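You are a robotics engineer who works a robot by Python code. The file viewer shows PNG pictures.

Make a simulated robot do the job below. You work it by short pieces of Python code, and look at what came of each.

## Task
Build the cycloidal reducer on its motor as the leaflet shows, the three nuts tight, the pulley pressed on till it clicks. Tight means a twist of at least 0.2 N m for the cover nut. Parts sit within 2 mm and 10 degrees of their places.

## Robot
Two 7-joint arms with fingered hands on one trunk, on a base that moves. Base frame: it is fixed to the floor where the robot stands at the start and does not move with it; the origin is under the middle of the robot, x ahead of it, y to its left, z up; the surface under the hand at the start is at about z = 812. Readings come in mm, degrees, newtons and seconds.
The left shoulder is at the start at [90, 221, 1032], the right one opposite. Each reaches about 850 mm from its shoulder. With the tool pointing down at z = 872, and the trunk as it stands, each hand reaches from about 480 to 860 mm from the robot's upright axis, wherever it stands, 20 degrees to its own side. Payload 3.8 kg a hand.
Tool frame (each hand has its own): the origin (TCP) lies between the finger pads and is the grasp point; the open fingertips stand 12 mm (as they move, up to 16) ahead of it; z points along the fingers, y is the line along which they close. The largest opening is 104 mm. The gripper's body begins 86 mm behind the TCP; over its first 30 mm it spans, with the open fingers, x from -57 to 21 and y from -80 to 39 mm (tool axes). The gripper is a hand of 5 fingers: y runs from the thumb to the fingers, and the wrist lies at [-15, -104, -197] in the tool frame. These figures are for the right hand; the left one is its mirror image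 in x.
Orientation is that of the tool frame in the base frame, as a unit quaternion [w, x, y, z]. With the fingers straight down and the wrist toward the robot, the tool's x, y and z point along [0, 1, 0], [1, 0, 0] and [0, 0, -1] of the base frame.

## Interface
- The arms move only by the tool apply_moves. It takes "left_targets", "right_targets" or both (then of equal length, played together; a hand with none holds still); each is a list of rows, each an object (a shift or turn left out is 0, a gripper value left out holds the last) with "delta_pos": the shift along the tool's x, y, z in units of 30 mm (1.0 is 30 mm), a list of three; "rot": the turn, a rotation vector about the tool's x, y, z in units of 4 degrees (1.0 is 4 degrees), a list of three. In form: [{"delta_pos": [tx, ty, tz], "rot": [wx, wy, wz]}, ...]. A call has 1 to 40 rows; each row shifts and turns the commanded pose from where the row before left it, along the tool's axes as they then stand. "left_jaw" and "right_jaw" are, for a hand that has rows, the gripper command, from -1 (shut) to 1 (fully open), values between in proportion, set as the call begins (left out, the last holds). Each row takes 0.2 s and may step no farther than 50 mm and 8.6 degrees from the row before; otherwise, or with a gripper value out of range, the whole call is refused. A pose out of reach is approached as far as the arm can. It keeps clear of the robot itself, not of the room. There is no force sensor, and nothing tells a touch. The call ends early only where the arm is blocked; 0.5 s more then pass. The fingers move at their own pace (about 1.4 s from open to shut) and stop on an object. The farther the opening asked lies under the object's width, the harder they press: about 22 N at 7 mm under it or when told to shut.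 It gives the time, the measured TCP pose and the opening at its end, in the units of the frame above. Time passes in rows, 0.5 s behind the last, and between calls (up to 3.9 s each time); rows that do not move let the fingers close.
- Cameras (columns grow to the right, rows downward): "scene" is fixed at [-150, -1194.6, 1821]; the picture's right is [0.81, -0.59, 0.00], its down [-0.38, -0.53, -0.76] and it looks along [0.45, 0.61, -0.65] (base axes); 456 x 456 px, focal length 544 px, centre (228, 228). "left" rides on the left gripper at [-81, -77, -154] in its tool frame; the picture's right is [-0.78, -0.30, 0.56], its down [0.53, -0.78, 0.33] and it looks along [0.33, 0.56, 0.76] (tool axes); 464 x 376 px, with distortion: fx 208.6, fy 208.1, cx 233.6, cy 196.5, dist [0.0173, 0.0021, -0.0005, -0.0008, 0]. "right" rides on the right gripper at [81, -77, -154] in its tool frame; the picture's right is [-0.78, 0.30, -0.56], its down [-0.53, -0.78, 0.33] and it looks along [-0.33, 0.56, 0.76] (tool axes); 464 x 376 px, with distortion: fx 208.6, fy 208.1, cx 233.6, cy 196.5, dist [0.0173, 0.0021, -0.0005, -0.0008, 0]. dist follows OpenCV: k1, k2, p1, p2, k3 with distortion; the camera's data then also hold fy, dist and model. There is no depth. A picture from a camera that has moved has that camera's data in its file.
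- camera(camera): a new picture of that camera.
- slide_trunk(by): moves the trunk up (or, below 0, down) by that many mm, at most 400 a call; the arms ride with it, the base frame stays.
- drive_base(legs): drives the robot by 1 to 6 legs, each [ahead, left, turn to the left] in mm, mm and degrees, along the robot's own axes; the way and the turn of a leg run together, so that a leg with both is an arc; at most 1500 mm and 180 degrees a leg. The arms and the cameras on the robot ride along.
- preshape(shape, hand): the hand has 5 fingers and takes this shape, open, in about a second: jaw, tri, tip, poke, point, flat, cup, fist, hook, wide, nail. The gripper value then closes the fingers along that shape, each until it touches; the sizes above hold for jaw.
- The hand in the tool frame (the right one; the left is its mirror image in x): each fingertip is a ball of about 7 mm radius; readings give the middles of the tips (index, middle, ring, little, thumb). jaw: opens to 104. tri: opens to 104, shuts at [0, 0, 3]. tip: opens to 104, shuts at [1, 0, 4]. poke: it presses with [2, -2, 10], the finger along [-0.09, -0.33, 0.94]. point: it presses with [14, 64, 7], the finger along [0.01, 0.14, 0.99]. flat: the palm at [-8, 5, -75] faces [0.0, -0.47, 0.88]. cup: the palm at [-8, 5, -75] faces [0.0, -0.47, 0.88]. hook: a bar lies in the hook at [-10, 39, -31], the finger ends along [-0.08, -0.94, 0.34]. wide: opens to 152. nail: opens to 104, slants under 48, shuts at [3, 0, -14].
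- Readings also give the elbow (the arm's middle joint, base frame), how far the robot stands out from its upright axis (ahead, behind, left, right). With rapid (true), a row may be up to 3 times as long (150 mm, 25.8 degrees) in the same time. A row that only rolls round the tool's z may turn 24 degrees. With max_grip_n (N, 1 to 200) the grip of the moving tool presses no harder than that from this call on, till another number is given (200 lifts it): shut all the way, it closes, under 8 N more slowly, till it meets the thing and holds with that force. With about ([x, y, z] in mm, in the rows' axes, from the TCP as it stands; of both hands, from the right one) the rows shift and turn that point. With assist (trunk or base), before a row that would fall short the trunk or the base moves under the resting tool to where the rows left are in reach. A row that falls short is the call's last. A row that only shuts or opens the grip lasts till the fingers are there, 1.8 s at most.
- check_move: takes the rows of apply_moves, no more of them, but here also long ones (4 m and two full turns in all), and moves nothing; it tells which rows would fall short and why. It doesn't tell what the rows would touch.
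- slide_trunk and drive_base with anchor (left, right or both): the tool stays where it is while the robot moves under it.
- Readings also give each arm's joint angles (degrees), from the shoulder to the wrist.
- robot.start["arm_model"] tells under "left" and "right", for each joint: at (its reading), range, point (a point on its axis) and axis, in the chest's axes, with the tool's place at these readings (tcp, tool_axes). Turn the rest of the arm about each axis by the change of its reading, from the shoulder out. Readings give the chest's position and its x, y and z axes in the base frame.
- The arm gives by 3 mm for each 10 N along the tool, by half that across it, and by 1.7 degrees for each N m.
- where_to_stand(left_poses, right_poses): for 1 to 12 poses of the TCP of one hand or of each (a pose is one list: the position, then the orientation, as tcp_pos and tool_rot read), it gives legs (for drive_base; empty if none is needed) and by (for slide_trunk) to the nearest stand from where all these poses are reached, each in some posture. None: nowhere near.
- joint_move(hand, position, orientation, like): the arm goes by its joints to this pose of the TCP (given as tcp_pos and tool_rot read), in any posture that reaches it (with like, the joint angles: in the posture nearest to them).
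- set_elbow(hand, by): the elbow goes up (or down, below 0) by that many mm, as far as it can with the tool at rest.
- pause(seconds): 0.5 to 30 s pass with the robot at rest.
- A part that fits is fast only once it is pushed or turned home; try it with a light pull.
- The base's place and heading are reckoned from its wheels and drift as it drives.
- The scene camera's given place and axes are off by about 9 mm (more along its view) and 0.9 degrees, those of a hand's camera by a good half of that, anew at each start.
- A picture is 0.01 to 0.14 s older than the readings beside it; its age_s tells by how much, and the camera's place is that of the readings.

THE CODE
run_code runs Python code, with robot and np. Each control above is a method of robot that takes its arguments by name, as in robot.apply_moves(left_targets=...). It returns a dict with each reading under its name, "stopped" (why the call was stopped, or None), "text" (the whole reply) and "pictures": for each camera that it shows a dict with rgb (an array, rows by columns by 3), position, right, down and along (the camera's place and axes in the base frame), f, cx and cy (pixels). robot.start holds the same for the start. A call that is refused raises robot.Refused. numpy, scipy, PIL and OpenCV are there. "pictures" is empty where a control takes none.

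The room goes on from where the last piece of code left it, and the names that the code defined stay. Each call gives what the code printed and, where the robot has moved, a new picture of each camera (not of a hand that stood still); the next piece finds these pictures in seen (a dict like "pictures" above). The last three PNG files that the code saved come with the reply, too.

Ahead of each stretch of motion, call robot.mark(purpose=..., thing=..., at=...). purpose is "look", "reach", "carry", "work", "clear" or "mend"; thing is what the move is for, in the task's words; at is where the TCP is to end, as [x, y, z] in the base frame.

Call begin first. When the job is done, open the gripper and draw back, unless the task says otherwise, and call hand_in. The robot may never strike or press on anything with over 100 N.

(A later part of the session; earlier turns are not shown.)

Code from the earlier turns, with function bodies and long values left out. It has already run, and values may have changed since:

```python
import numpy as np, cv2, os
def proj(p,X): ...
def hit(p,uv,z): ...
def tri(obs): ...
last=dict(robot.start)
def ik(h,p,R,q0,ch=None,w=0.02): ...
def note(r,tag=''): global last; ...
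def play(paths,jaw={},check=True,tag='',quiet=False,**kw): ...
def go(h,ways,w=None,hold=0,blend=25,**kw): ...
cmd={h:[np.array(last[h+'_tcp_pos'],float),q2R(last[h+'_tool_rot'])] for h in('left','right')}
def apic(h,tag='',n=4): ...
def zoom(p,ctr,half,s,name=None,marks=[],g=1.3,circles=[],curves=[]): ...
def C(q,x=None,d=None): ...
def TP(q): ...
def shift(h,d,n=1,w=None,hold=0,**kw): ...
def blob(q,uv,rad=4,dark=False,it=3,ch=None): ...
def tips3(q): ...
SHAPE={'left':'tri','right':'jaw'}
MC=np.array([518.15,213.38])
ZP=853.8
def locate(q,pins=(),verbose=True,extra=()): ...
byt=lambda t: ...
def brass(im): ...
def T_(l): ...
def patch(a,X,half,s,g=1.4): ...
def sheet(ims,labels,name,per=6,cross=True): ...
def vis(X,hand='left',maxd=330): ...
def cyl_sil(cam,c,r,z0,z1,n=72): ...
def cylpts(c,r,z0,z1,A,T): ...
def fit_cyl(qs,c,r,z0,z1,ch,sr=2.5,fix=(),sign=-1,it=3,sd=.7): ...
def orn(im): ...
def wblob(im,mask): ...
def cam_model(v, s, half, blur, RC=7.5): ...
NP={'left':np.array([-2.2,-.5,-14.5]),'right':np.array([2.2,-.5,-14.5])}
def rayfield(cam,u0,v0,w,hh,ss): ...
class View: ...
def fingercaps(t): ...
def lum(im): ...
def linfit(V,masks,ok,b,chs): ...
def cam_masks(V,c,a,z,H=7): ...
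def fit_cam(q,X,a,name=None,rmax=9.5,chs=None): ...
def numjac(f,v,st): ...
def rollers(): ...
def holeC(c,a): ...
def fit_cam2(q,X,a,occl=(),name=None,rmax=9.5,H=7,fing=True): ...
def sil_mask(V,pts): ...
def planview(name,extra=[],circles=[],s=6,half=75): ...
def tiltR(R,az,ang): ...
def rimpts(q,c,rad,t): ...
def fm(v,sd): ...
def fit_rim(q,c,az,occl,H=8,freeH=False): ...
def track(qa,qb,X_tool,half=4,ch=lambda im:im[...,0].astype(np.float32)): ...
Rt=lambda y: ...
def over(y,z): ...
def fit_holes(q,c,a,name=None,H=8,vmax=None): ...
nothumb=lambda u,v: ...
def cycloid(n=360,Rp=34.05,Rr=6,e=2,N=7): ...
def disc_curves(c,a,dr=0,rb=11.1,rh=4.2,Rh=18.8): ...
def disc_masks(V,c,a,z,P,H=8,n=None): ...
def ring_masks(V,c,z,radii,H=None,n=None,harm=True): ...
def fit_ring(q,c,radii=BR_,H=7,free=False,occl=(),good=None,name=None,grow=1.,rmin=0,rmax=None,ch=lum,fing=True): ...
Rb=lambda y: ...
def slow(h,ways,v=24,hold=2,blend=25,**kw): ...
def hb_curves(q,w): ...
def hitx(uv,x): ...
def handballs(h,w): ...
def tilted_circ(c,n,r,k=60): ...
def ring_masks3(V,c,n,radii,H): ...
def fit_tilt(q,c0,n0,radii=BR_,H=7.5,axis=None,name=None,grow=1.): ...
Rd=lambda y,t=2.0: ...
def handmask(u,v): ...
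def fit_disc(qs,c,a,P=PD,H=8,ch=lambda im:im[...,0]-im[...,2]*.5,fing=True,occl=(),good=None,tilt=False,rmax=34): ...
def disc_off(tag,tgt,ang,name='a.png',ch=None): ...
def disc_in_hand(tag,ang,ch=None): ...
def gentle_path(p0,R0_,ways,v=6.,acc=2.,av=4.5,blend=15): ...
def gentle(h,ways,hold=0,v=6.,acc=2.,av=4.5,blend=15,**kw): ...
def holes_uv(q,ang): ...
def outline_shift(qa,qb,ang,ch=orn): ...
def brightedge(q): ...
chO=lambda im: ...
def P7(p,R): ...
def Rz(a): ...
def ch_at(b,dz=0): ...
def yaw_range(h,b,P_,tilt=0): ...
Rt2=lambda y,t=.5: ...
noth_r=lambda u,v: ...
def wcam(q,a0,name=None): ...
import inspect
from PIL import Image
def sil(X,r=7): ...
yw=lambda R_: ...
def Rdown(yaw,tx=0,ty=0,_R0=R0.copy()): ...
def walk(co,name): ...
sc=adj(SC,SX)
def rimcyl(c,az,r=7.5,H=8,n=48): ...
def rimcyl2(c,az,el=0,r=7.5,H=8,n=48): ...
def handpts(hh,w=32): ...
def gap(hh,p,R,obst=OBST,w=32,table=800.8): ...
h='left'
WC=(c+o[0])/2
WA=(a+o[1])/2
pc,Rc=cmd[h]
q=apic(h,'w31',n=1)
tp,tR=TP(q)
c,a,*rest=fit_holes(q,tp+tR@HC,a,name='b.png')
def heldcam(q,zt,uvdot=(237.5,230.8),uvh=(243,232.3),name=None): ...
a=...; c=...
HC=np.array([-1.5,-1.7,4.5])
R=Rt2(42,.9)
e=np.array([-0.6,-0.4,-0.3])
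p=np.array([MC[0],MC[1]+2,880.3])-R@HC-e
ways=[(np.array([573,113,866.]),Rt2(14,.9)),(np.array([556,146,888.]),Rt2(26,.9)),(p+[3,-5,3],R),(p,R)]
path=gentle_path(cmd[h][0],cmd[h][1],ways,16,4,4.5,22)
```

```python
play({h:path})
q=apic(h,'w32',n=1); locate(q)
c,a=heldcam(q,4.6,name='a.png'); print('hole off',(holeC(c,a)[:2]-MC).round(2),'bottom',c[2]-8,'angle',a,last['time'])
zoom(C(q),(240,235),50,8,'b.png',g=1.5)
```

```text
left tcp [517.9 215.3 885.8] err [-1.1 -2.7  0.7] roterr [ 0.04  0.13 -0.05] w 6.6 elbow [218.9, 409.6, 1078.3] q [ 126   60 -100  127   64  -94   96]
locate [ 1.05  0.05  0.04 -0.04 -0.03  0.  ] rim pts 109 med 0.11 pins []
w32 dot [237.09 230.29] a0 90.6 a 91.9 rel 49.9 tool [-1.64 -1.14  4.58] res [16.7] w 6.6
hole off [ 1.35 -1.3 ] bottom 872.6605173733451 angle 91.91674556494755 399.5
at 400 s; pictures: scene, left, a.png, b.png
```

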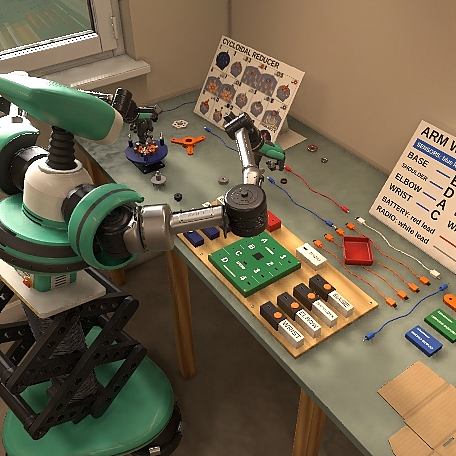

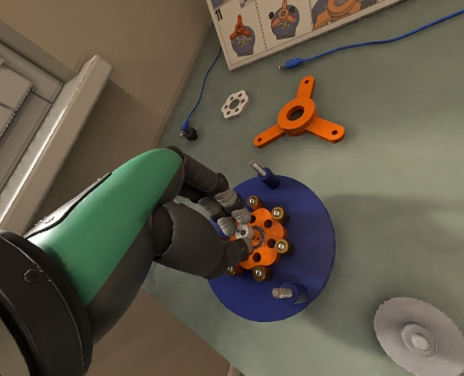

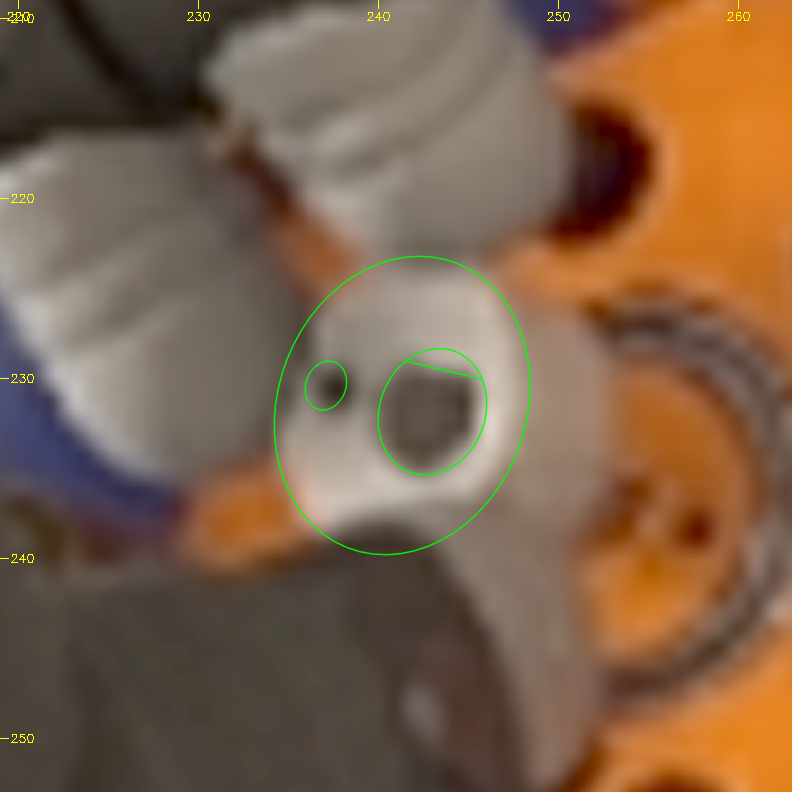

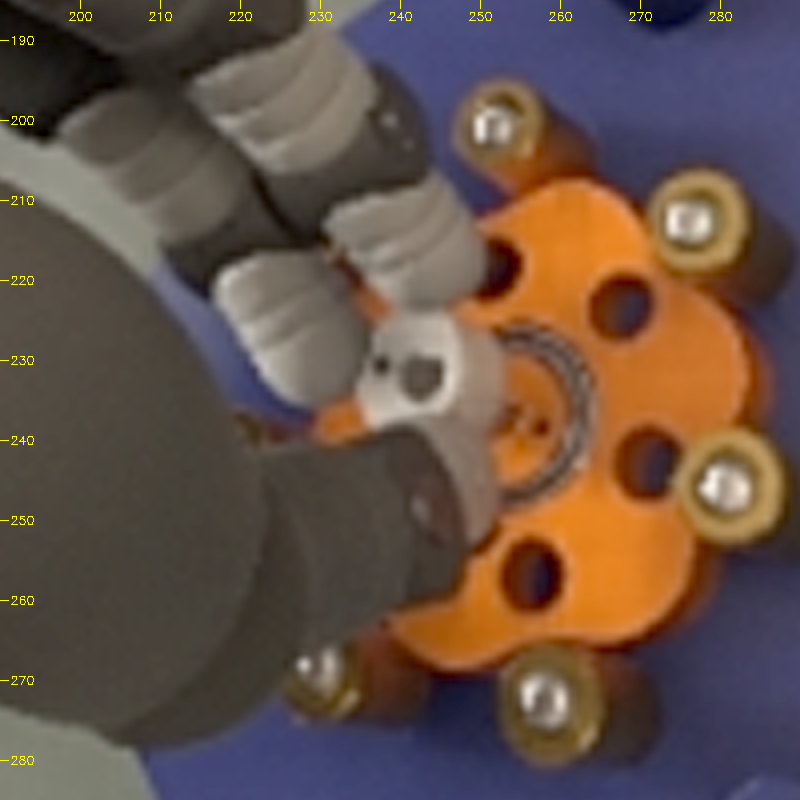

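```python
shift(h,[-1.15,1.45,-1.7],n=1)
q=apic(h,'w33',n=1); locate(q)
c,a=heldcam(q,4.6,name='a.png'); print('hole off',(holeC(c,a)[:2]-MC).round(2),'bottom',c[2]-8,'angle',a,last['time'])
cm=C(q); tp=cm['position']
```

```text
left tcp [517.9 216.8 884. ] err [ 0.1 -2.6  0.6] roterr [ 0.08  0.24 -0.05] w 6.6 elbow [217.3, 409.1, 1076.4] q [ 126   61 -100  127   63  -94   96]
locate [-0.18  0.05 -0.03 -0.04 -0.03 -0.  ] rim pts 110 med 0.13 pins []
w33 dot [237.   230.26] a0 90.5 a 91.6 rel 49.7 tool [-1.61 -1.19  4.58] res [15.1] w 6.6
hole off [-0.07 -0.07] bottom 870.7834385483417 angle 91.56306508381347 400.1
at 400 s; pictures: scene, a.png
```

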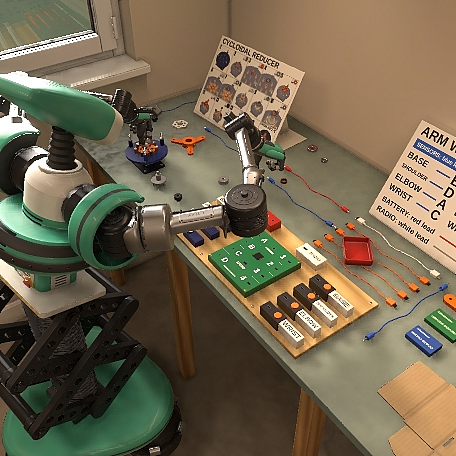

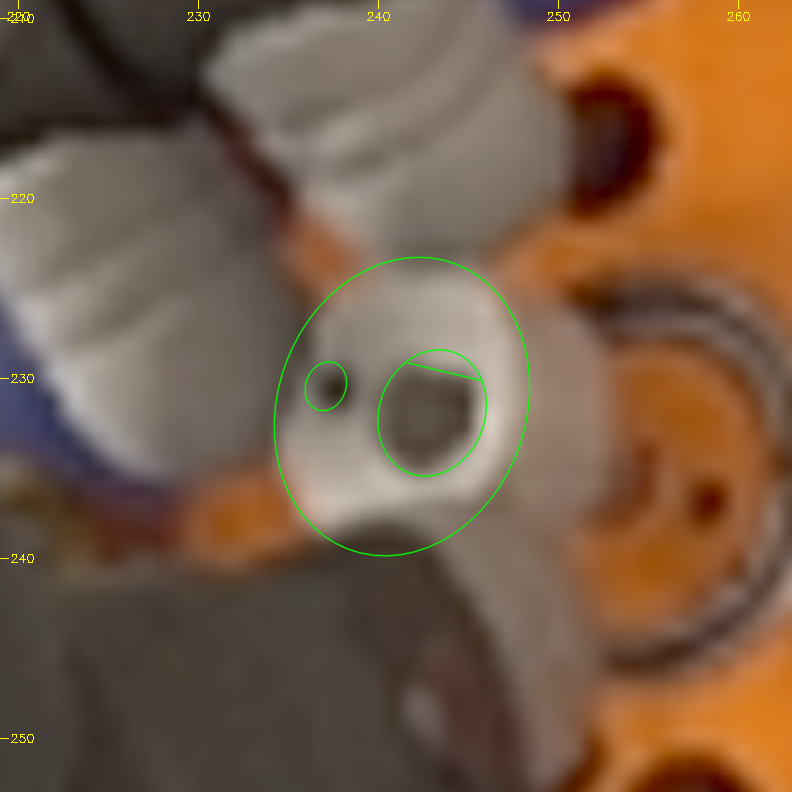

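```python
pc,Rc=cmd[h]; R=Rt2(41,.9)
play({h:[(pc+[0,0.05,z],R) for z in (-1.5,-3.2,-5.0)]})
q=apic(h,'w34',n=1); locate(q)
c,a=heldcam(q,4.6,name='a.png'); print('hole off',(holeC(c,a)[:2]-MC).round(2),'bottom',c[2]-8,'angle',a,last['time'])
```

```text
left tcp [515.8 218.7 877.3] err [-2.  -0.8 -1.1] roterr [ 0.2   0.2  -0.18] w 6.6 elbow [213.2, 409.2, 1072.7] q [ 125   62 -101  128   62  -93   95]
locate [ 1.14 -0.73 -0.04 -0.03 -0.03  0.  ] rim pts 109 med 0.13 pins []
w34 dot [237.27 230.2 ] a0 89.5 a 90.5 rel 49.6 tool [-1.56 -0.86  4.58] res [15.8] w 6.6
hole off [-0.27  0.93] bottom 865.3970273790586 angle 90.52248213664708 400.9
at 401 s; pictures: scene, left, a.png
```

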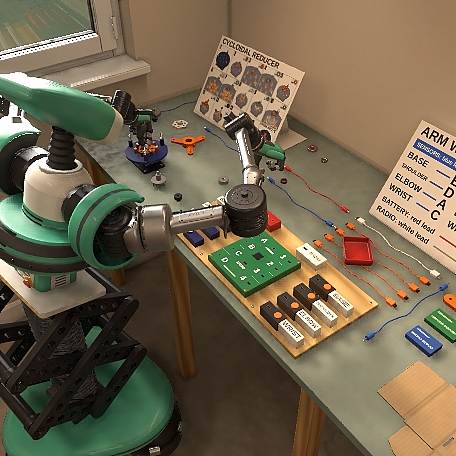

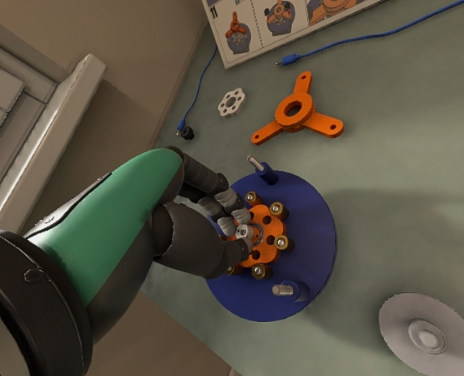

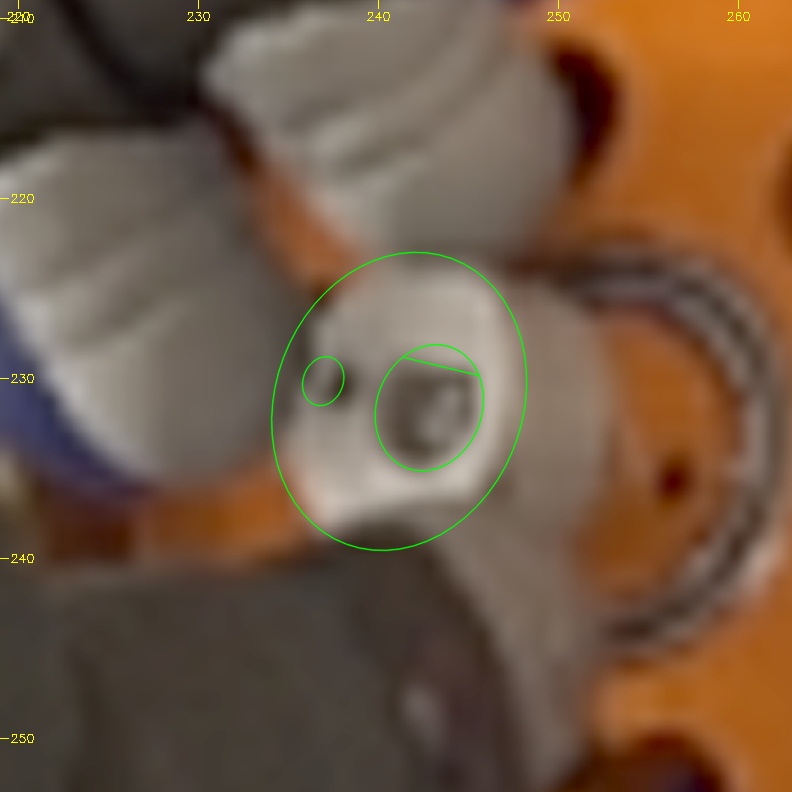

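```python
shift(h,[0.1,-0.5,-3.4],n=2)
q=apic(h,'w35',n=1); locate(q)
c,a=heldcam(q,4.6,name='a.png'); print('hole off',(holeC(c,a)[:2]-MC).round(2),'bottom',c[2]-8,'angle',a,last['time'])
robot.mark(purpose='clear',thing='white cam',at=[518,217,900])
pc,Rc=cmd[h]
play({h:[(pc,Rc),(pc,Rc),(pc+[0,0,2],Rc),(pc+[0,0,9],Rc),(pc+[0,0,20],Rc)]},jaw={h:21})
q=apic(h,'w36',n=6); locate(q); cm=C(q)
t=np.linspace(0,2*np.pi,48); ring=np.c_[np.cos(t),np.sin(t),0*t]
CC2=np.array([MC[0],MC[1]+2,ZP+16])
zoom(cm,proj(cm,CC2),26,15,'b.png',g=1.4,curves=[CC2+7.5*ring,CC2+7.5*ring-[0,0,8],CC2+[0,4.65,0]+1.1*ring])
```

```text
left tcp [516.4 217.2 875.6] err [-1.5 -1.8  0.6] roterr [ 0.2   0.2  -0.18] w 6.6 elbow [213.2, 409.2, 1072.7] q [ 125   62 -101  128   62  -93   95]
locate [ 0.67  0.07  0.75 -0.06 -0.03  0.  ] rim pts 109 med 0.13 pins []
w35 dot [237.   229.98] a0 89.5 a 88.2 rel 47.3 tool [-1.46 -0.58  4.59] res [18.9] w 6.6
hole off [0.04 1.26] bottom 863.486530853461 angle 88.24082543792446 401.6
left tcp [518.1 218.4 895.6] err [ 0.2 -0.6  0.6] roterr [ 0.2   0.2  -0.18] w 23.2 elbow [213.4, 408.7, 1077.2] q [126  62 -99 127  65 -95  93]
locate [-0.18  0.46  0.14 -0.02 -0.01 -0.  ] rim pts 112 med 0.12 pins []
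at 404 s; pictures: scene, left, a.png, b.png
```

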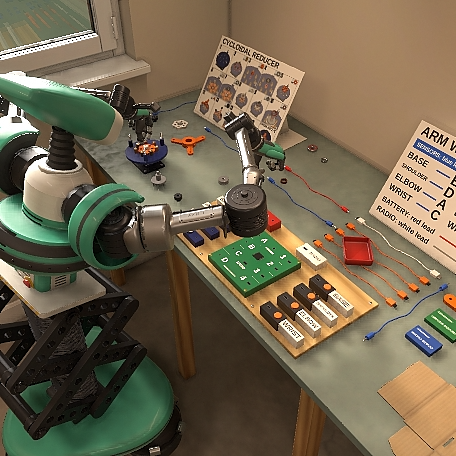

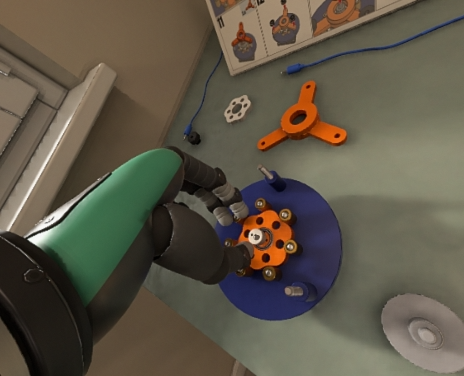

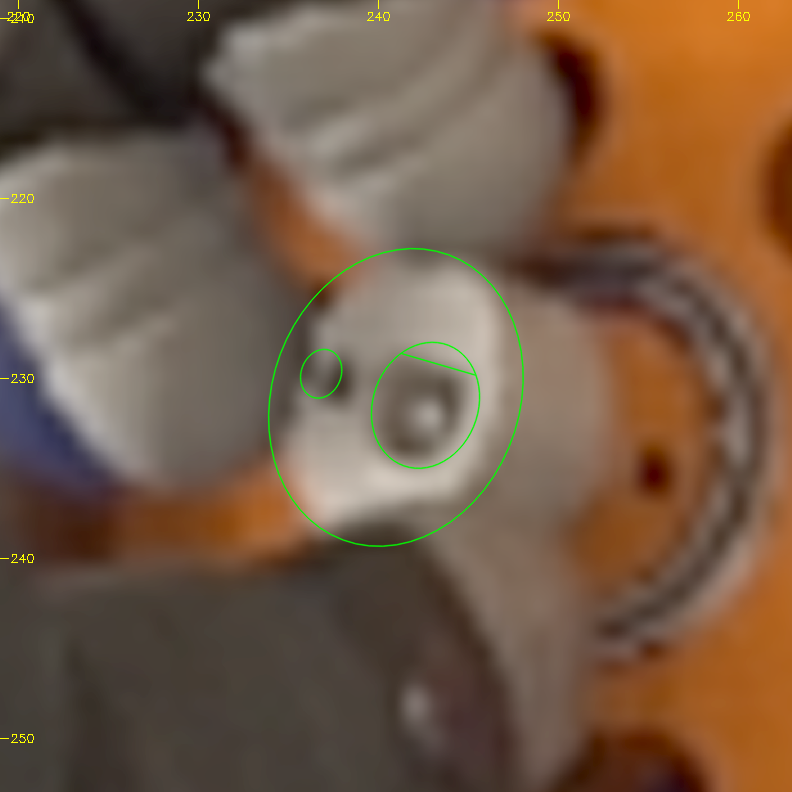

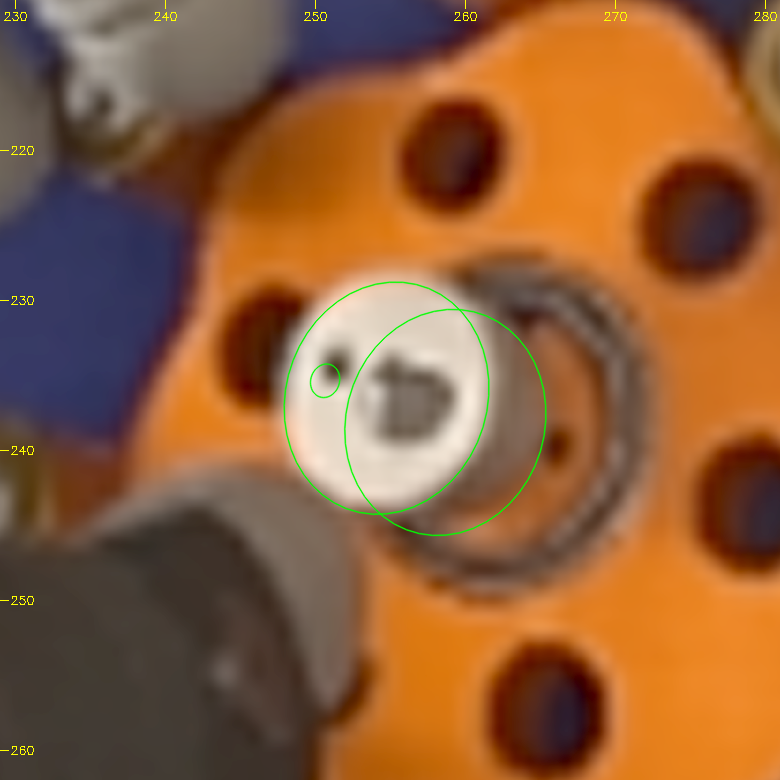

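```python
for uv,z,nm in (((251.3,234.4),ZP+16,'white'),((266,239.7),ZP+8,'orange')):
    px=blob(q,uv,rad=2,dark=True); D=hit(cm,px,z)[:2]-MC; print(nm,px,D.round(2),np.hypot(*D).round(2),np.degrees(np.arctan2(D[1],D[0])).round(1))
o=fit_cam2(q,CC2,88,name='a.png',H=8); print(o,o[0][:2]-MC)
qr=apic('right','r1',n=6); cr=C(qr)
for nm,uv,z in (('B',(213.5,88),804),('red',(176,52),805),('nut2',(122,223),810)):
    print(nm,hit(cr,uv,z).round(1))
Image.fromarray(qr['rgb']).resize((1392,1128),Image.LANCZOS).save('b.png')
print(last['robot x, y, heading'],last['stands out'],last['trunk travel left (down, up)'],last['chest position'])
```

```text
white [251.52624429 234.34346054] [1.17 5.99] 6.1 79.0
orange [266.16200546 239.84959072] [ 0.22 -6.65] 6.66 -88.1
(array([518.84, 215.35, 869.8 ]), np.float64(81.7), np.float64(0.27), np.float64(25.31)) [0.69 1.97]
B [1002.6 -130.3  804. ]
red [1021.7  -53.5  805. ]
nut2 [722.7 -82.  810. ]
[50.4, -93.8, 10.3] [707.0, 365.0, 530.0, 477.0] [-121.0, 336.0] [102.9, -80.8, 1038.0]
at 404 s; pictures: a.png, b.png
```

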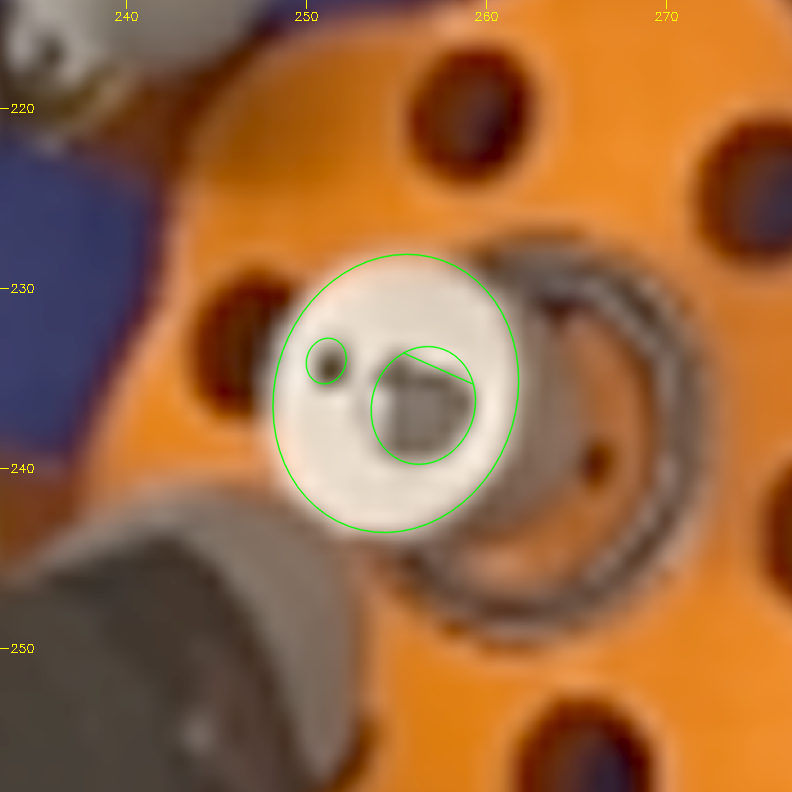

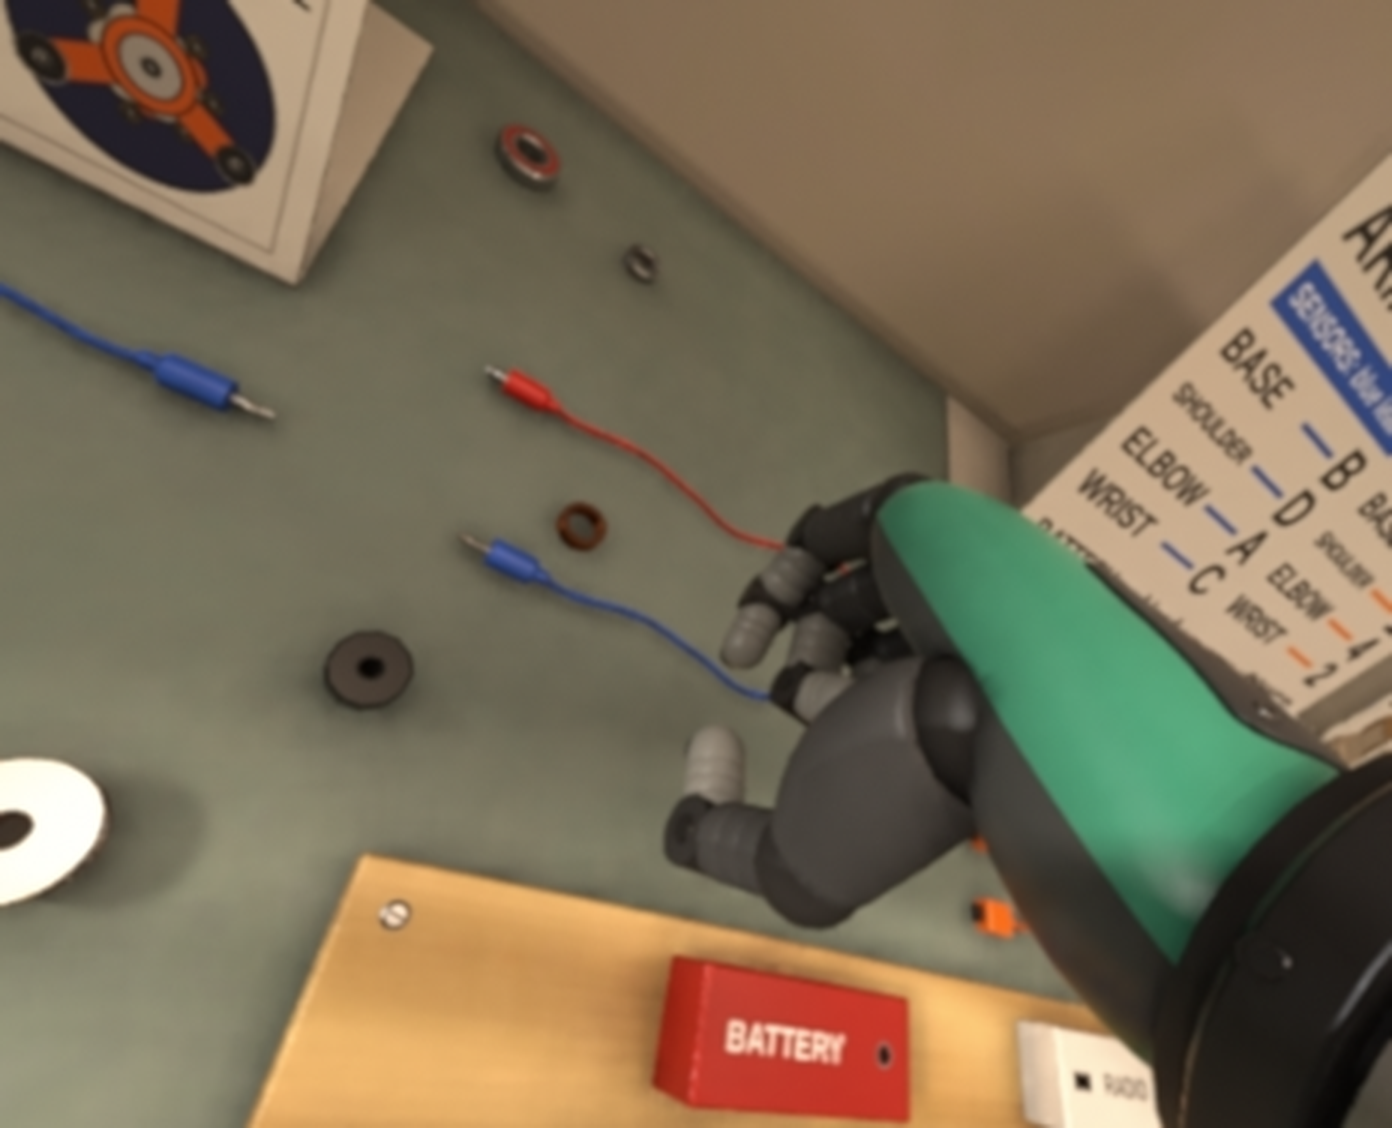

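```python
sc['rgb']=np.mean([robot.camera(camera='scene')['pictures']['scene']['rgb'] for _ in range(8)],0).round().astype(np.uint8)
print('corner',hit(cr,(296/3-.33,284/3-.33),801).round(),hit(sc,(806/3-.33,468/3-.33),801).round())
print('plate far',hit(cr,(433/3-.33,46/3-.33),802).round(),hit(sc,(920/3-.33,413/3-.33),802).round())
print('left bottom',hit(sc,(582/3,336/3),801).round())
print('wall',[hit(cr,(u/3,v/3),801).round().tolist() for u,v in ((480,0),(700,200),(940,395))])
c9=C(byt('w9'))
print(tri([(c9,(1312/3-.33,72/3-.33)),(sc,(914/3-.33,216/3-.33))]))
print(tri([(c9,(851/3-.33,476/3-.33)),(sc,(806/3-.33,468/3-.33))]))
zoom(sc,(280,115),50,8,'a.png',g=1.0)
zoom(cr,(140,60),60,7,'b.png',g=1.3)
```

```text
corner [865.  -2. 801.] [874.   8. 801.]
plate far [1055.    9.  802.] [1058.   19.  802.]
left bottom [837. 417. 801.]
wall [[1124.0, 5.0, 801.0], [1105.0, -157.0, 801.0], [1099.0, -412.0, 801.0]]
(array([1008.56139418,    7.55553111, 1067.48161194]), [array([ 0.3, -0.4]), array([0. , 0.1])])
(array([865.02334609,  -1.71510188, 807.20882408]), [array([ 0.6, -0.8]), array([-0.2,  0.6])])
at 404 s; pictures: a.png, b.png
```

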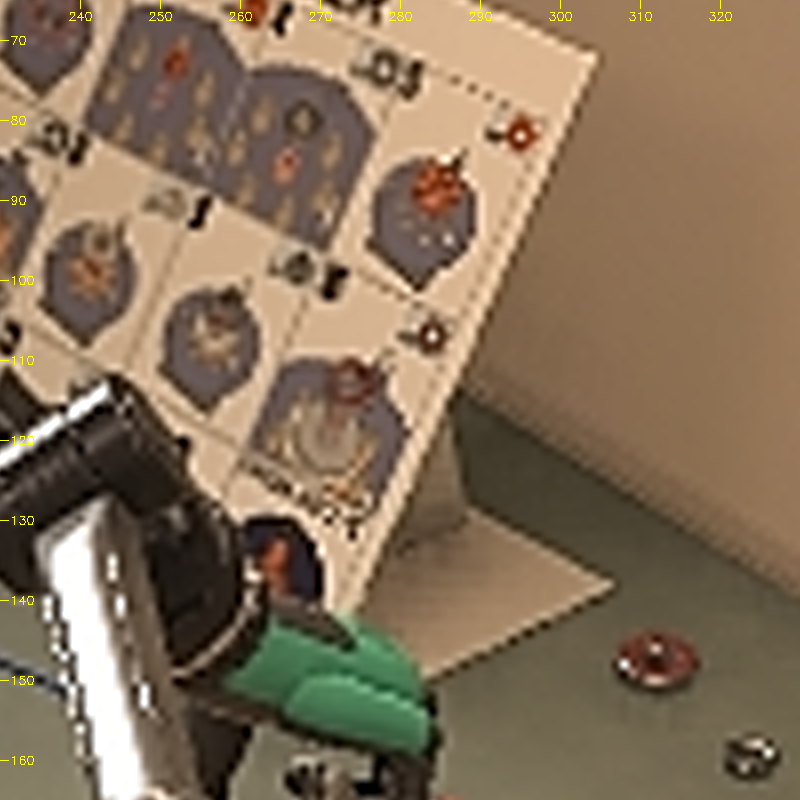

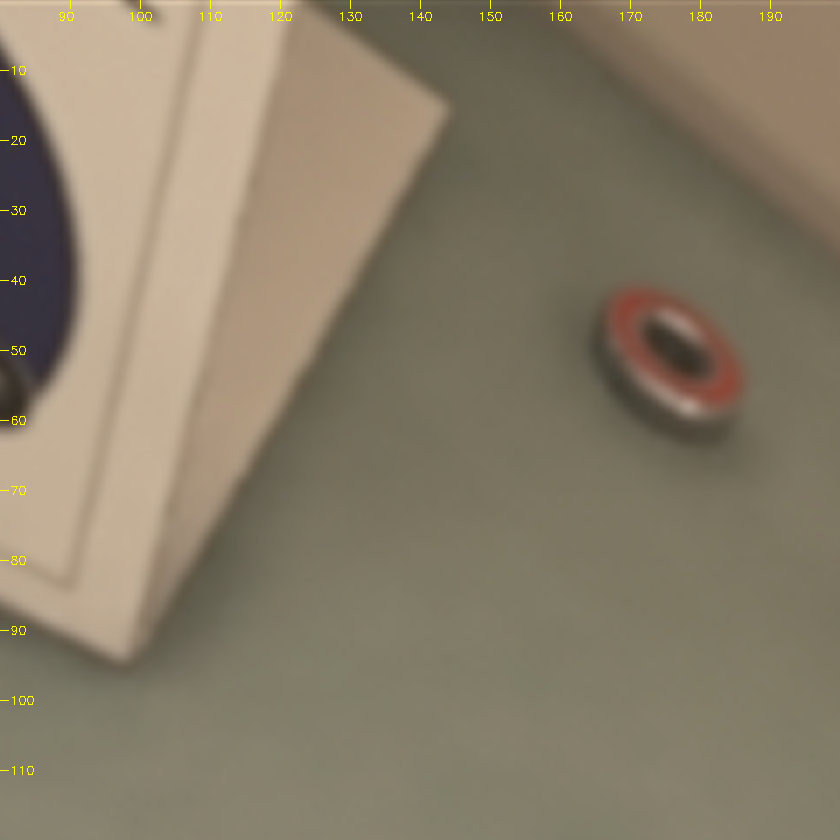

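```python
print(robot.start['text'][:2500])
bb=np.array(last['robot x, y, heading'])
cur=[]
for z,r_ in ((30,350),(250,300),(790,250)):
    cur.append(np.r_[bb[:2],z]+r_*ring)
zoom(sc,(120,340),120,4,'a.png',g=1.6,curves=cur)
```

```text
time: 0.0
left_tcp_pos: [426.5, 232.4, 1076.5]
left_tool_rot: [0.0, 0.707, 0.707, 0.0]
left_gripper_width: 103.7
left_shape: jaw
left_fingertips: [[-5.6, 58.4, 2.9], [11.0, 59.5, 3.8], [28.0, 59.8, -0.1], [42.8, 57.1, -18.6], [0.3, -58.4, 1.9]]
left_joint angles: [102.2, 61.7, -34.1, 126.0, 85.1, -115.2, 54.0]
left_elbow: [245.5, 472.0, 1043.5]
right_tcp_pos: [513.3, -180.6, 1084.8]
right_tool_rot: [-0.001, 0.707, 0.708, -0.001]
right_gripper_width: 103.6
right_shape: jaw
right_fingertips: [[6.2, 58.3, 2.4], [-11.4, 58.7, 4.4], [-27.4, 59.5, 0.2], [-43.5, 57.3, -19.0], [0.0, -59.1, 2.1]]
right_joint angles: [109.2, 46.5, -47.7, 109.7, -107.4, 111.8, -128.7]
right_elbow: [304.7, -419.9, 1063.9]
trunk travel left (down, up): [-125.0, 331.0]
robot x, y, heading: [0.9, -3.1, 0.0]
stands out: [590.0, 316.0, 549.0, 497.0]
chest position: [52.0, 0.2, 1043.3]
chest axes: [[0.9593, 0.0, -0.2825], [0.0, 1.0, 0.0], [0.2825, 0.0, 0.9593]]
at 404 s; pictures: a.png
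```

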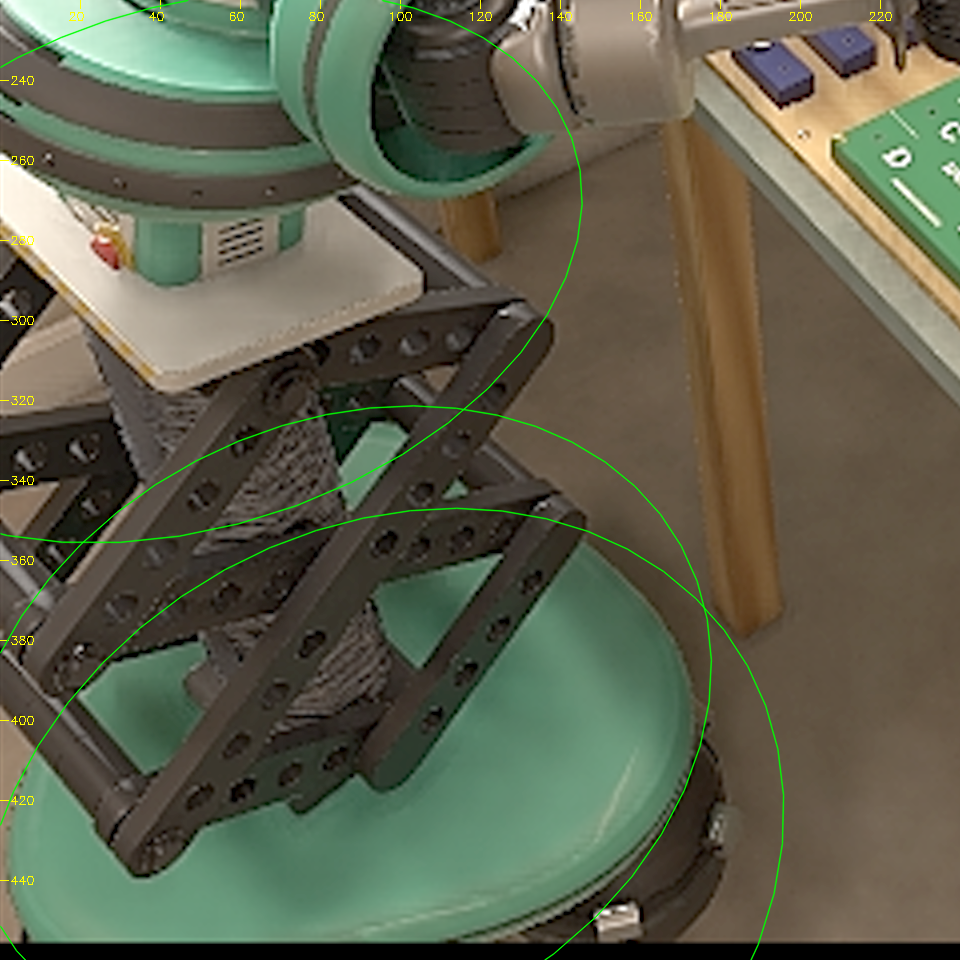

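```python
RB=np.array([1002.6,-130.3,808.]); RR=np.array([1021.7,-53.5,808.])
LA=np.array([865,-2,803.]); LU=np.array([143,9.5,264.]); LV=np.array([-28,410,0.])
def leafd(P_):
    P_=np.atleast_2d(P_); s1=np.clip((P_-LA)@LU/(LU@LU),0,1); s2=np.clip((P_-LA)@LV/(LV@LV),0,1)
    return np.linalg.norm(P_-(LA+s1[:,None]*LU+s2[:,None]*LV),axis=1)
def farclear(hh,p,R,elb,w=44):
    B=handpts(hh,w); P_=p+B[:,:3]@R.T; s_=1 if hh=='right' else -1
    wr=p+R@np.array([s_*-15,-104,-197.]); F_=np.linspace(wr,elb,12); rad=np.linspace(42,55,12)
    return min((leafd(P_)-B[:,3]).min(),(leafd(F_)-rad).min()), (1100-P_[:,0]-B[:,3]).min()
qR=np.array(last['right_joint angles']); qL=np.array([116,49,-103,100,90,-50,20.])
SH0=dict(SHAPE); SHAPE['left']=SHAPE['right']='nail'
def tryit(hh,b_,X,yaw,lean,dz=0):
    R=Rdown(yaw,0,lean); p=X-R@NP[hh]
    q_,er,el=ik(hh,p,R,(np.array([112,50,-95,50,-115,75,-110.]) if hh=='right' else np.array([112,50,-95,50,115,-75,20.])),ch=ch_at(b_,dz))
    return er,farclear(hh,p,R,el),q_
import time; t0=time.time()
for b_ in ([92,-94,50],[92,-94,65],[92,-94,80],[125,-220,50],[125,-220,70],[140,-300,40],[140,-300,60],[140,-300,75]):
    o=[]
    for lean in (0,15):
        o.append([(y,int(c_[0])) for y in range(-30,91,10) for er,c_,q_ in [tryit('right',np.array(b_,float),RR,y,lean)] if er<1])
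    print(b_,o,'motor',yaw_range('right',np.array(b_,float),np.r_[MC,870])[:2],'L',yaw_range('left',np.array(b_,float),np.r_[MC,870]))
print(time.time()-t0, Rdown(0,0,15)[:,2])
SHAPE.update(SH0)
```

```text
[92, -94, 50] [[(-20, -24), (-10, -26), (0, -22), (10, -17)], [(-30, -23), (-20, -19), (-10, -21), (0, -7)]] motor (-93, 87) L (-105, 120, 31, 100)
[92, -94, 65] [[(-30, -26), (-20, -24), (-10, -26), (0, -22), (10, -17)], [(-30, -23), (-20, -19), (-10, -21), (0, -7)]] motor (-96, 84) L (-58, 62, 46, 84)
[92, -94, 80] [[(-30, -26), (-20, -24), (-10, -26), (0, -22)], [(-30, -23), (-20, -19), (-10, -21), (0, -7)]] motor (-102, -12) L None
[125, -220, 50] [[(-10, -26), (0, -22), (10, -17), (20, -6)], [(-30, -23), (-20, -19), (-10, -21), (0, -7), (10, 6), (20, 21)]] motor (-68, 97) L (-92, 148, 26, 99)
[125, -220, 70] [[(-30, -26), (-20, -24), (-10, -26), (0, -22), (10, -17), (20, -6)], [(-30, -23), (-20, -19), (-10, -21), (0, -7), (10, 6), (20, 21)]] motor (-85, 95) L (-30, 75, 45, 74)
[140, -300, 40] [[], []] motor (10, 85) L (-98, 172, 25, 104)
[140, -300, 60] [[(-20, -24), (-10, -26), (0, -22), (10, -17), (20, -6), (30, 9)], [(-30, -23), (-20, -19), (-10, -21), (0, -7), (10, 6), (20, 21)]] motor (-50, 100) L (-38, 112, 37, 80)
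[140, -300, 75] [[(-30, -26), (-20, -24), (-10, -26), (0, -22), (10, -17), (20, -6), (30, 9)], [(-30, -23), (-20, -19), (-10, -21), (0, -7), (10, 6), (20, 21)]] motor (-82, 98) L (-7, 68, 29, 56)
15.115941762924194 [ 0.          0.25881905 -0.96592583]
at 404 s; pictures: none, as the robot has not moved
```

```python
SHAPE['left']=SHAPE['right']='nail'
for b_ in ([92,-94,55],[115,-180,50],[125,-220,55],[140,-260,55]):
    print(b_,'motor R',yaw_range('right',np.array(b_,float),np.r_[MC,870])[:2],'L',yaw_range('left',np.array(b_,float),np.r_[MC,870]))
    for lean in (-30,-15,0,12,20):
        print('  ',lean,[(y,int(c_[0]),int(q_[3])) for y in range(0,71,10) for er,c_,q_ in [tryit('right',np.array(b_,float),RR,y,lean)] if er<1])
    print('   B',[(y,int(c_[0]),int(q_[3])) for y in range(-40,51,10) for er,c_,q_ in [tryit('right',np.array(b_,float),RB,y,0)] if er<1])
SHAPE.update(SH0)
```

```text
[92, -94, 55] motor R (-94, 86) L (-89, 91, 34, 95)
   -30 [(0, -30, 16), (10, -25, 37), (20, -20, 46), (30, -5, 51)]
   -15 [(0, -26, 34), (10, -25, 40), (20, -11, 42)]
   0 [(0, -22, 40), (10, -17, 38)]
   12 [(0, -15, 42), (10, 0, 34)]
   20 [(0, 5, 42)]
   B [(-40, 5, 45), (-30, -7, 50), (-20, -4, 53), (-10, 11, 55), (0, 30, 54), (10, 47, 52)]
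[115, -180, 50] motor R (-86, 94) L (-96, 144, 32, 100)
   -30 [(20, -20, 35), (30, -5, 44), (40, 6, 49)]
   -15 [(0, -26, 12), (10, -25, 30), (20, -11, 37), (30, 0, 39)]
   0 [(0, -22, 36), (10, -17, 37), (20, -6, 34)]
   12 [(0, -15, 43), (10, 0, 38)]
   20 [(0, 5, 46), (10, 19, 38)]
   B [(-40, 5, 42), (-30, -7, 49), (-20, -4, 54), (-10, 11, 57), (0, 30, 58), (10, 47, 57), (20, 65, 55)]
[125, -220, 55] motor R (-84, 96) L (-76, 134, 28, 93)
   -30 [(10, -25, 23), (20, -20, 40), (30, -5, 48), (40, 6, 53)]
   -15 [(0, -26, 26), (10, -25, 37), (20, -11, 42), (30, 0, 45)]
   0 [(0, -22, 42), (10, -17, 43), (20, -6, 41)]
   12 [(0, -15, 49), (10, 0, 45), (20, 14, 38)]
   20 [(0, 5, 52), (10, 19, 45), (20, 33, 36)]
   B [(-40, 5, 47), (-30, -7, 54), (-20, -4, 58), (-10, 11, 61), (0, 30, 63), (10, 47, 62), (20, 65, 60)]
[140, -260, 55] motor R (-51, 99) L (-72, 138, 23, 92)
   -30 [(20, -20, 36), (30, -5, 46), (40, 6, 52), (50, 20, 55)]
   -15 [(0, -26, 19), (10, -25, 34), (20, -11, 41), (30, 0, 44)]
   0 [(0, -22, 42), (10, -17, 43), (20, -6, 43), (30, 9, 39)]
   12 [(0, -15, 50), (10, 0, 47), (20, 14, 42)]
   20 [(0, 5, 53), (10, 19, 48), (20, 33, 40)]
   B [(-40, 5, 46), (-30, -7, 54), (-20, -4, 59), (-10, 11, 63), (0, 30, 64), (10, 47, 65), (20, 65, 63), (30, 84, 60)]
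at 404 s; pictures: none, as the robot has not moved
```

```python
for uv in ((178.5,374),(186.5,379.5),(196,374)): print('foot',hit(sc,uv,0).round())
for uv in ((181,420),(179,437),(170,447),(174,400),(165,372)):
    print('base',[(z,round(float(np.linalg.norm(hit(sc,uv,z)[:2]-bb[:2])))) for z in (30,100,200)],np.degrees(np.arctan2(*(hit(sc,uv,100)[:2]-bb[:2])[::-1])).round())
SHAPE['left']=SHAPE['right']='nail'
for b_ in ([92,-110,55],[100,-130,55],[105,-150,55],[105,-150,62]):
    B_=np.array(b_,float)
    print(b_,'motor R',yaw_range('right',B_,np.r_[MC,870])[:2],'L',yaw_range('left',B_,np.r_[MC,870]))
    for lean in (18,22):
        print('  ',lean,[(y,int(c_[0]),int(q_[3])) for y in range(0,26,5) for er,c_,q_ in [tryit('right',B_,RR,y,lean)] if er<1])
    for nm,X_ in (('disc',[741,365,813]),('nutL',[690,447,813]),('cover',[697,231,815]),('outp',[492,85,840]),('nut1',[495,-20,813]),('nut2',[723,-82,813])):
        print('    ',nm,yaw_range('right',B_,np.array(X_,float)),yaw_range('left',B_,np.array(X_,float)))
SHAPE.update(SH0)
```

```text
foot [410. -56.  -0.]
foot [422. -96.   0.]
foot [466. -97.   0.]
base [(30, 297), (100, 303), (200, 321)] -38.0
base [(30, 295), (100, 310), (200, 337)] -50.0
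base [(30, 275), (100, 294), (200, 328)] -58.0
base [(30, 285), (100, 280), (200, 285)] -23.0
base [(30, 318), (100, 293), (200, 269)] 2.0
[92, -110, 55] motor R (-93, 87) L (-88, 92, 31, 94)
   18 [(0, 0, 42), (5, 7, 37)]
   22 [(0, 11, 42), (5, 18, 36)]
     disc (-13, 62, 16, 59) None
     nutL (24, 54, 23, 37) None
     cover (-94, 71, 24, 102) None
     outp (-100, -10, 113, 142) (-101, 64, 57, 105)
     nut1 (-116, -71, 130, 141) (-97, 23, 62, 101)
     nut2 (-144, 36, 84, 133) None
[100, -130, 55] motor R (-90, 90) L (-86, 109, 34, 95)
   18 [(0, 0, 46), (5, 7, 42), (10, 14, 37)]
   22 [(0, 11, 46), (5, 18, 42), (10, 24, 36)]
     disc (3, 63, 34, 54) None
     nutL (40, 55, 16, 22) None
     cover (-77, 73, 36, 99) None
     outp (-96, -6, 110, 140) (-114, 81, 49, 107)
     nut1 (-111, -51, 128, 144) (-95, 40, 66, 104)
     nut2 (-141, 159, 83, 133) None
[105, -150, 55] motor R (-89, 91) L (-84, 111, 34, 95)
   18 [(0, 0, 48), (5, 7, 44), (10, 14, 40)]
   22 [(0, 11, 48), (5, 18, 44), (10, 24, 39)]
     disc (4, 64, 12, 47) None
     nutL None None
     cover (-75, 75, 23, 96) None
     outp (-94, 11, 106, 142) (-111, 99, 52, 108)
     nut1 (-106, -46, 126, 142) (-108, 42, 59, 106)
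     nut2 (-138, 147, 85, 133) None
[105, -150, 62] motor R (-90, 90) L (-68, 82, 32, 87)
   18 [(0, 0, 52), (5, 7, 48), (10, 14, 44)]
   22 [(0, 11, 52), (5, 18, 48), (10, 24, 43)]
     disc (-12, 63, 21, 60) None
     nutL (26, 56, 20, 36) None
     cover (-91, 74, 29, 103) None
     outp (-96, -6, 113, 142) (-95, 70, 50, 101)
     nut1 (-110, -65, 131, 142) (-76, 29, 72, 100)
     nut2 (-142, 158, 87, 136) None
at 404 s; pictures: none, as the robot has not moved
```

```python
SHAPE['left']=SHAPE['right']='nail'
B_=np.array([95,-150,62.])
for lean in (18,22):
    print('  ',lean,[(y,int(c_[0]),int(q_[3])) for y in range(0,26,5) for er,c_,q_ in [tryit('right',B_,RR,y,lean)] if er<1])
for nm,X_ in (('disc',[741,365,813]),('nutL',[690,447,813])): print(nm,yaw_range('right',B_,np.array(X_,float)))
SHAPE.update(SH0); print(SHAPE)
robot.mark(purpose='clear',thing='white cam',at=[500,205,945])
go('left',[(cmd['left'][0]+[0,0,22],cmd['left'][1]),(np.array([495,200,945.]),Rdown(15))])
robot.mark(purpose='reach',thing='second grey bearing',at=[720,-170,890])
r=robot.drive_base(legs=[[33.8,-63.3,0],[0,0,51.7]],anchor='right'); note(r)
print(r['text'])
```

```text
18 [(0, 0, 46), (5, 7, 42), (10, 14, 37)]
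   22 [(0, 11, 46), (5, 18, 42), (10, 24, 36)]
disc (3, 63, 40, 57)
nutL (40, 55, 29, 32)
{'left': 'tri', 'right': 'nail'}
left tcp [495.3 199.  943.9] err [ 0.3 -1.  -1.1] roterr [ 0.09 -0.07 -0.21] w 22.5 elbow [170.3, 423.3, 1079.4] q [130  70 -92 131  75 -84  66]
time: 415.0
left_tcp_pos: [127.2, 384.6, 945.2]
left_tool_rot: [0.0, 0.19, 0.982, 0.001]
left_gripper_width: 22.5
left_shape: tri
left_fingertips: [[-9.3, 16.4, 3.7], [9.4, 18.4, 4.5], [24.5, -6.8, -54.7], [35.6, -7.5, -62.0], [0.1, -19.2, 3.3]]
left_joint angles: [132.4, 69.9, -94.0, 130.8, 75.8, -84.1, 66.0]
left_elbow: [-245.4, 258.4, 1076.3]
right_tcp_pos: [720.8, -154.4, 888.9]
right_tool_rot: [0.0, 0.758, 0.652, 0.0]
right_gripper_width: 19.6
right_shape: nail
right_fingertips: [[3.1, 17.4, -12.6], [-8.7, -3.6, -47.0], [-24.5, -6.6, -55.5], [-35.5, -7.6, -60.9], [1.5, -18.0, -15.4]]
right_joint angles: [121.0, 134.1, -84.7, 136.0, -121.2, 94.8, -113.2]
right_elbow: [460.1, -425.5, 983.1]
trunk travel left (down, up): [-119.0, 337.0]
robot x, y, heading: [94.9, -147.7, 63.5]
stands out: [546.0, 329.0, 551.0, 622.0]
chest position: [117.8, -96.4, 1038.0]
chest axes: [[0.4289, 0.855, -0.2914], [-0.8938, 0.4484, 0.0001], [0.1308, 0.2605, 0.9566]]
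at 415 s; pictures: scene, right, left
```

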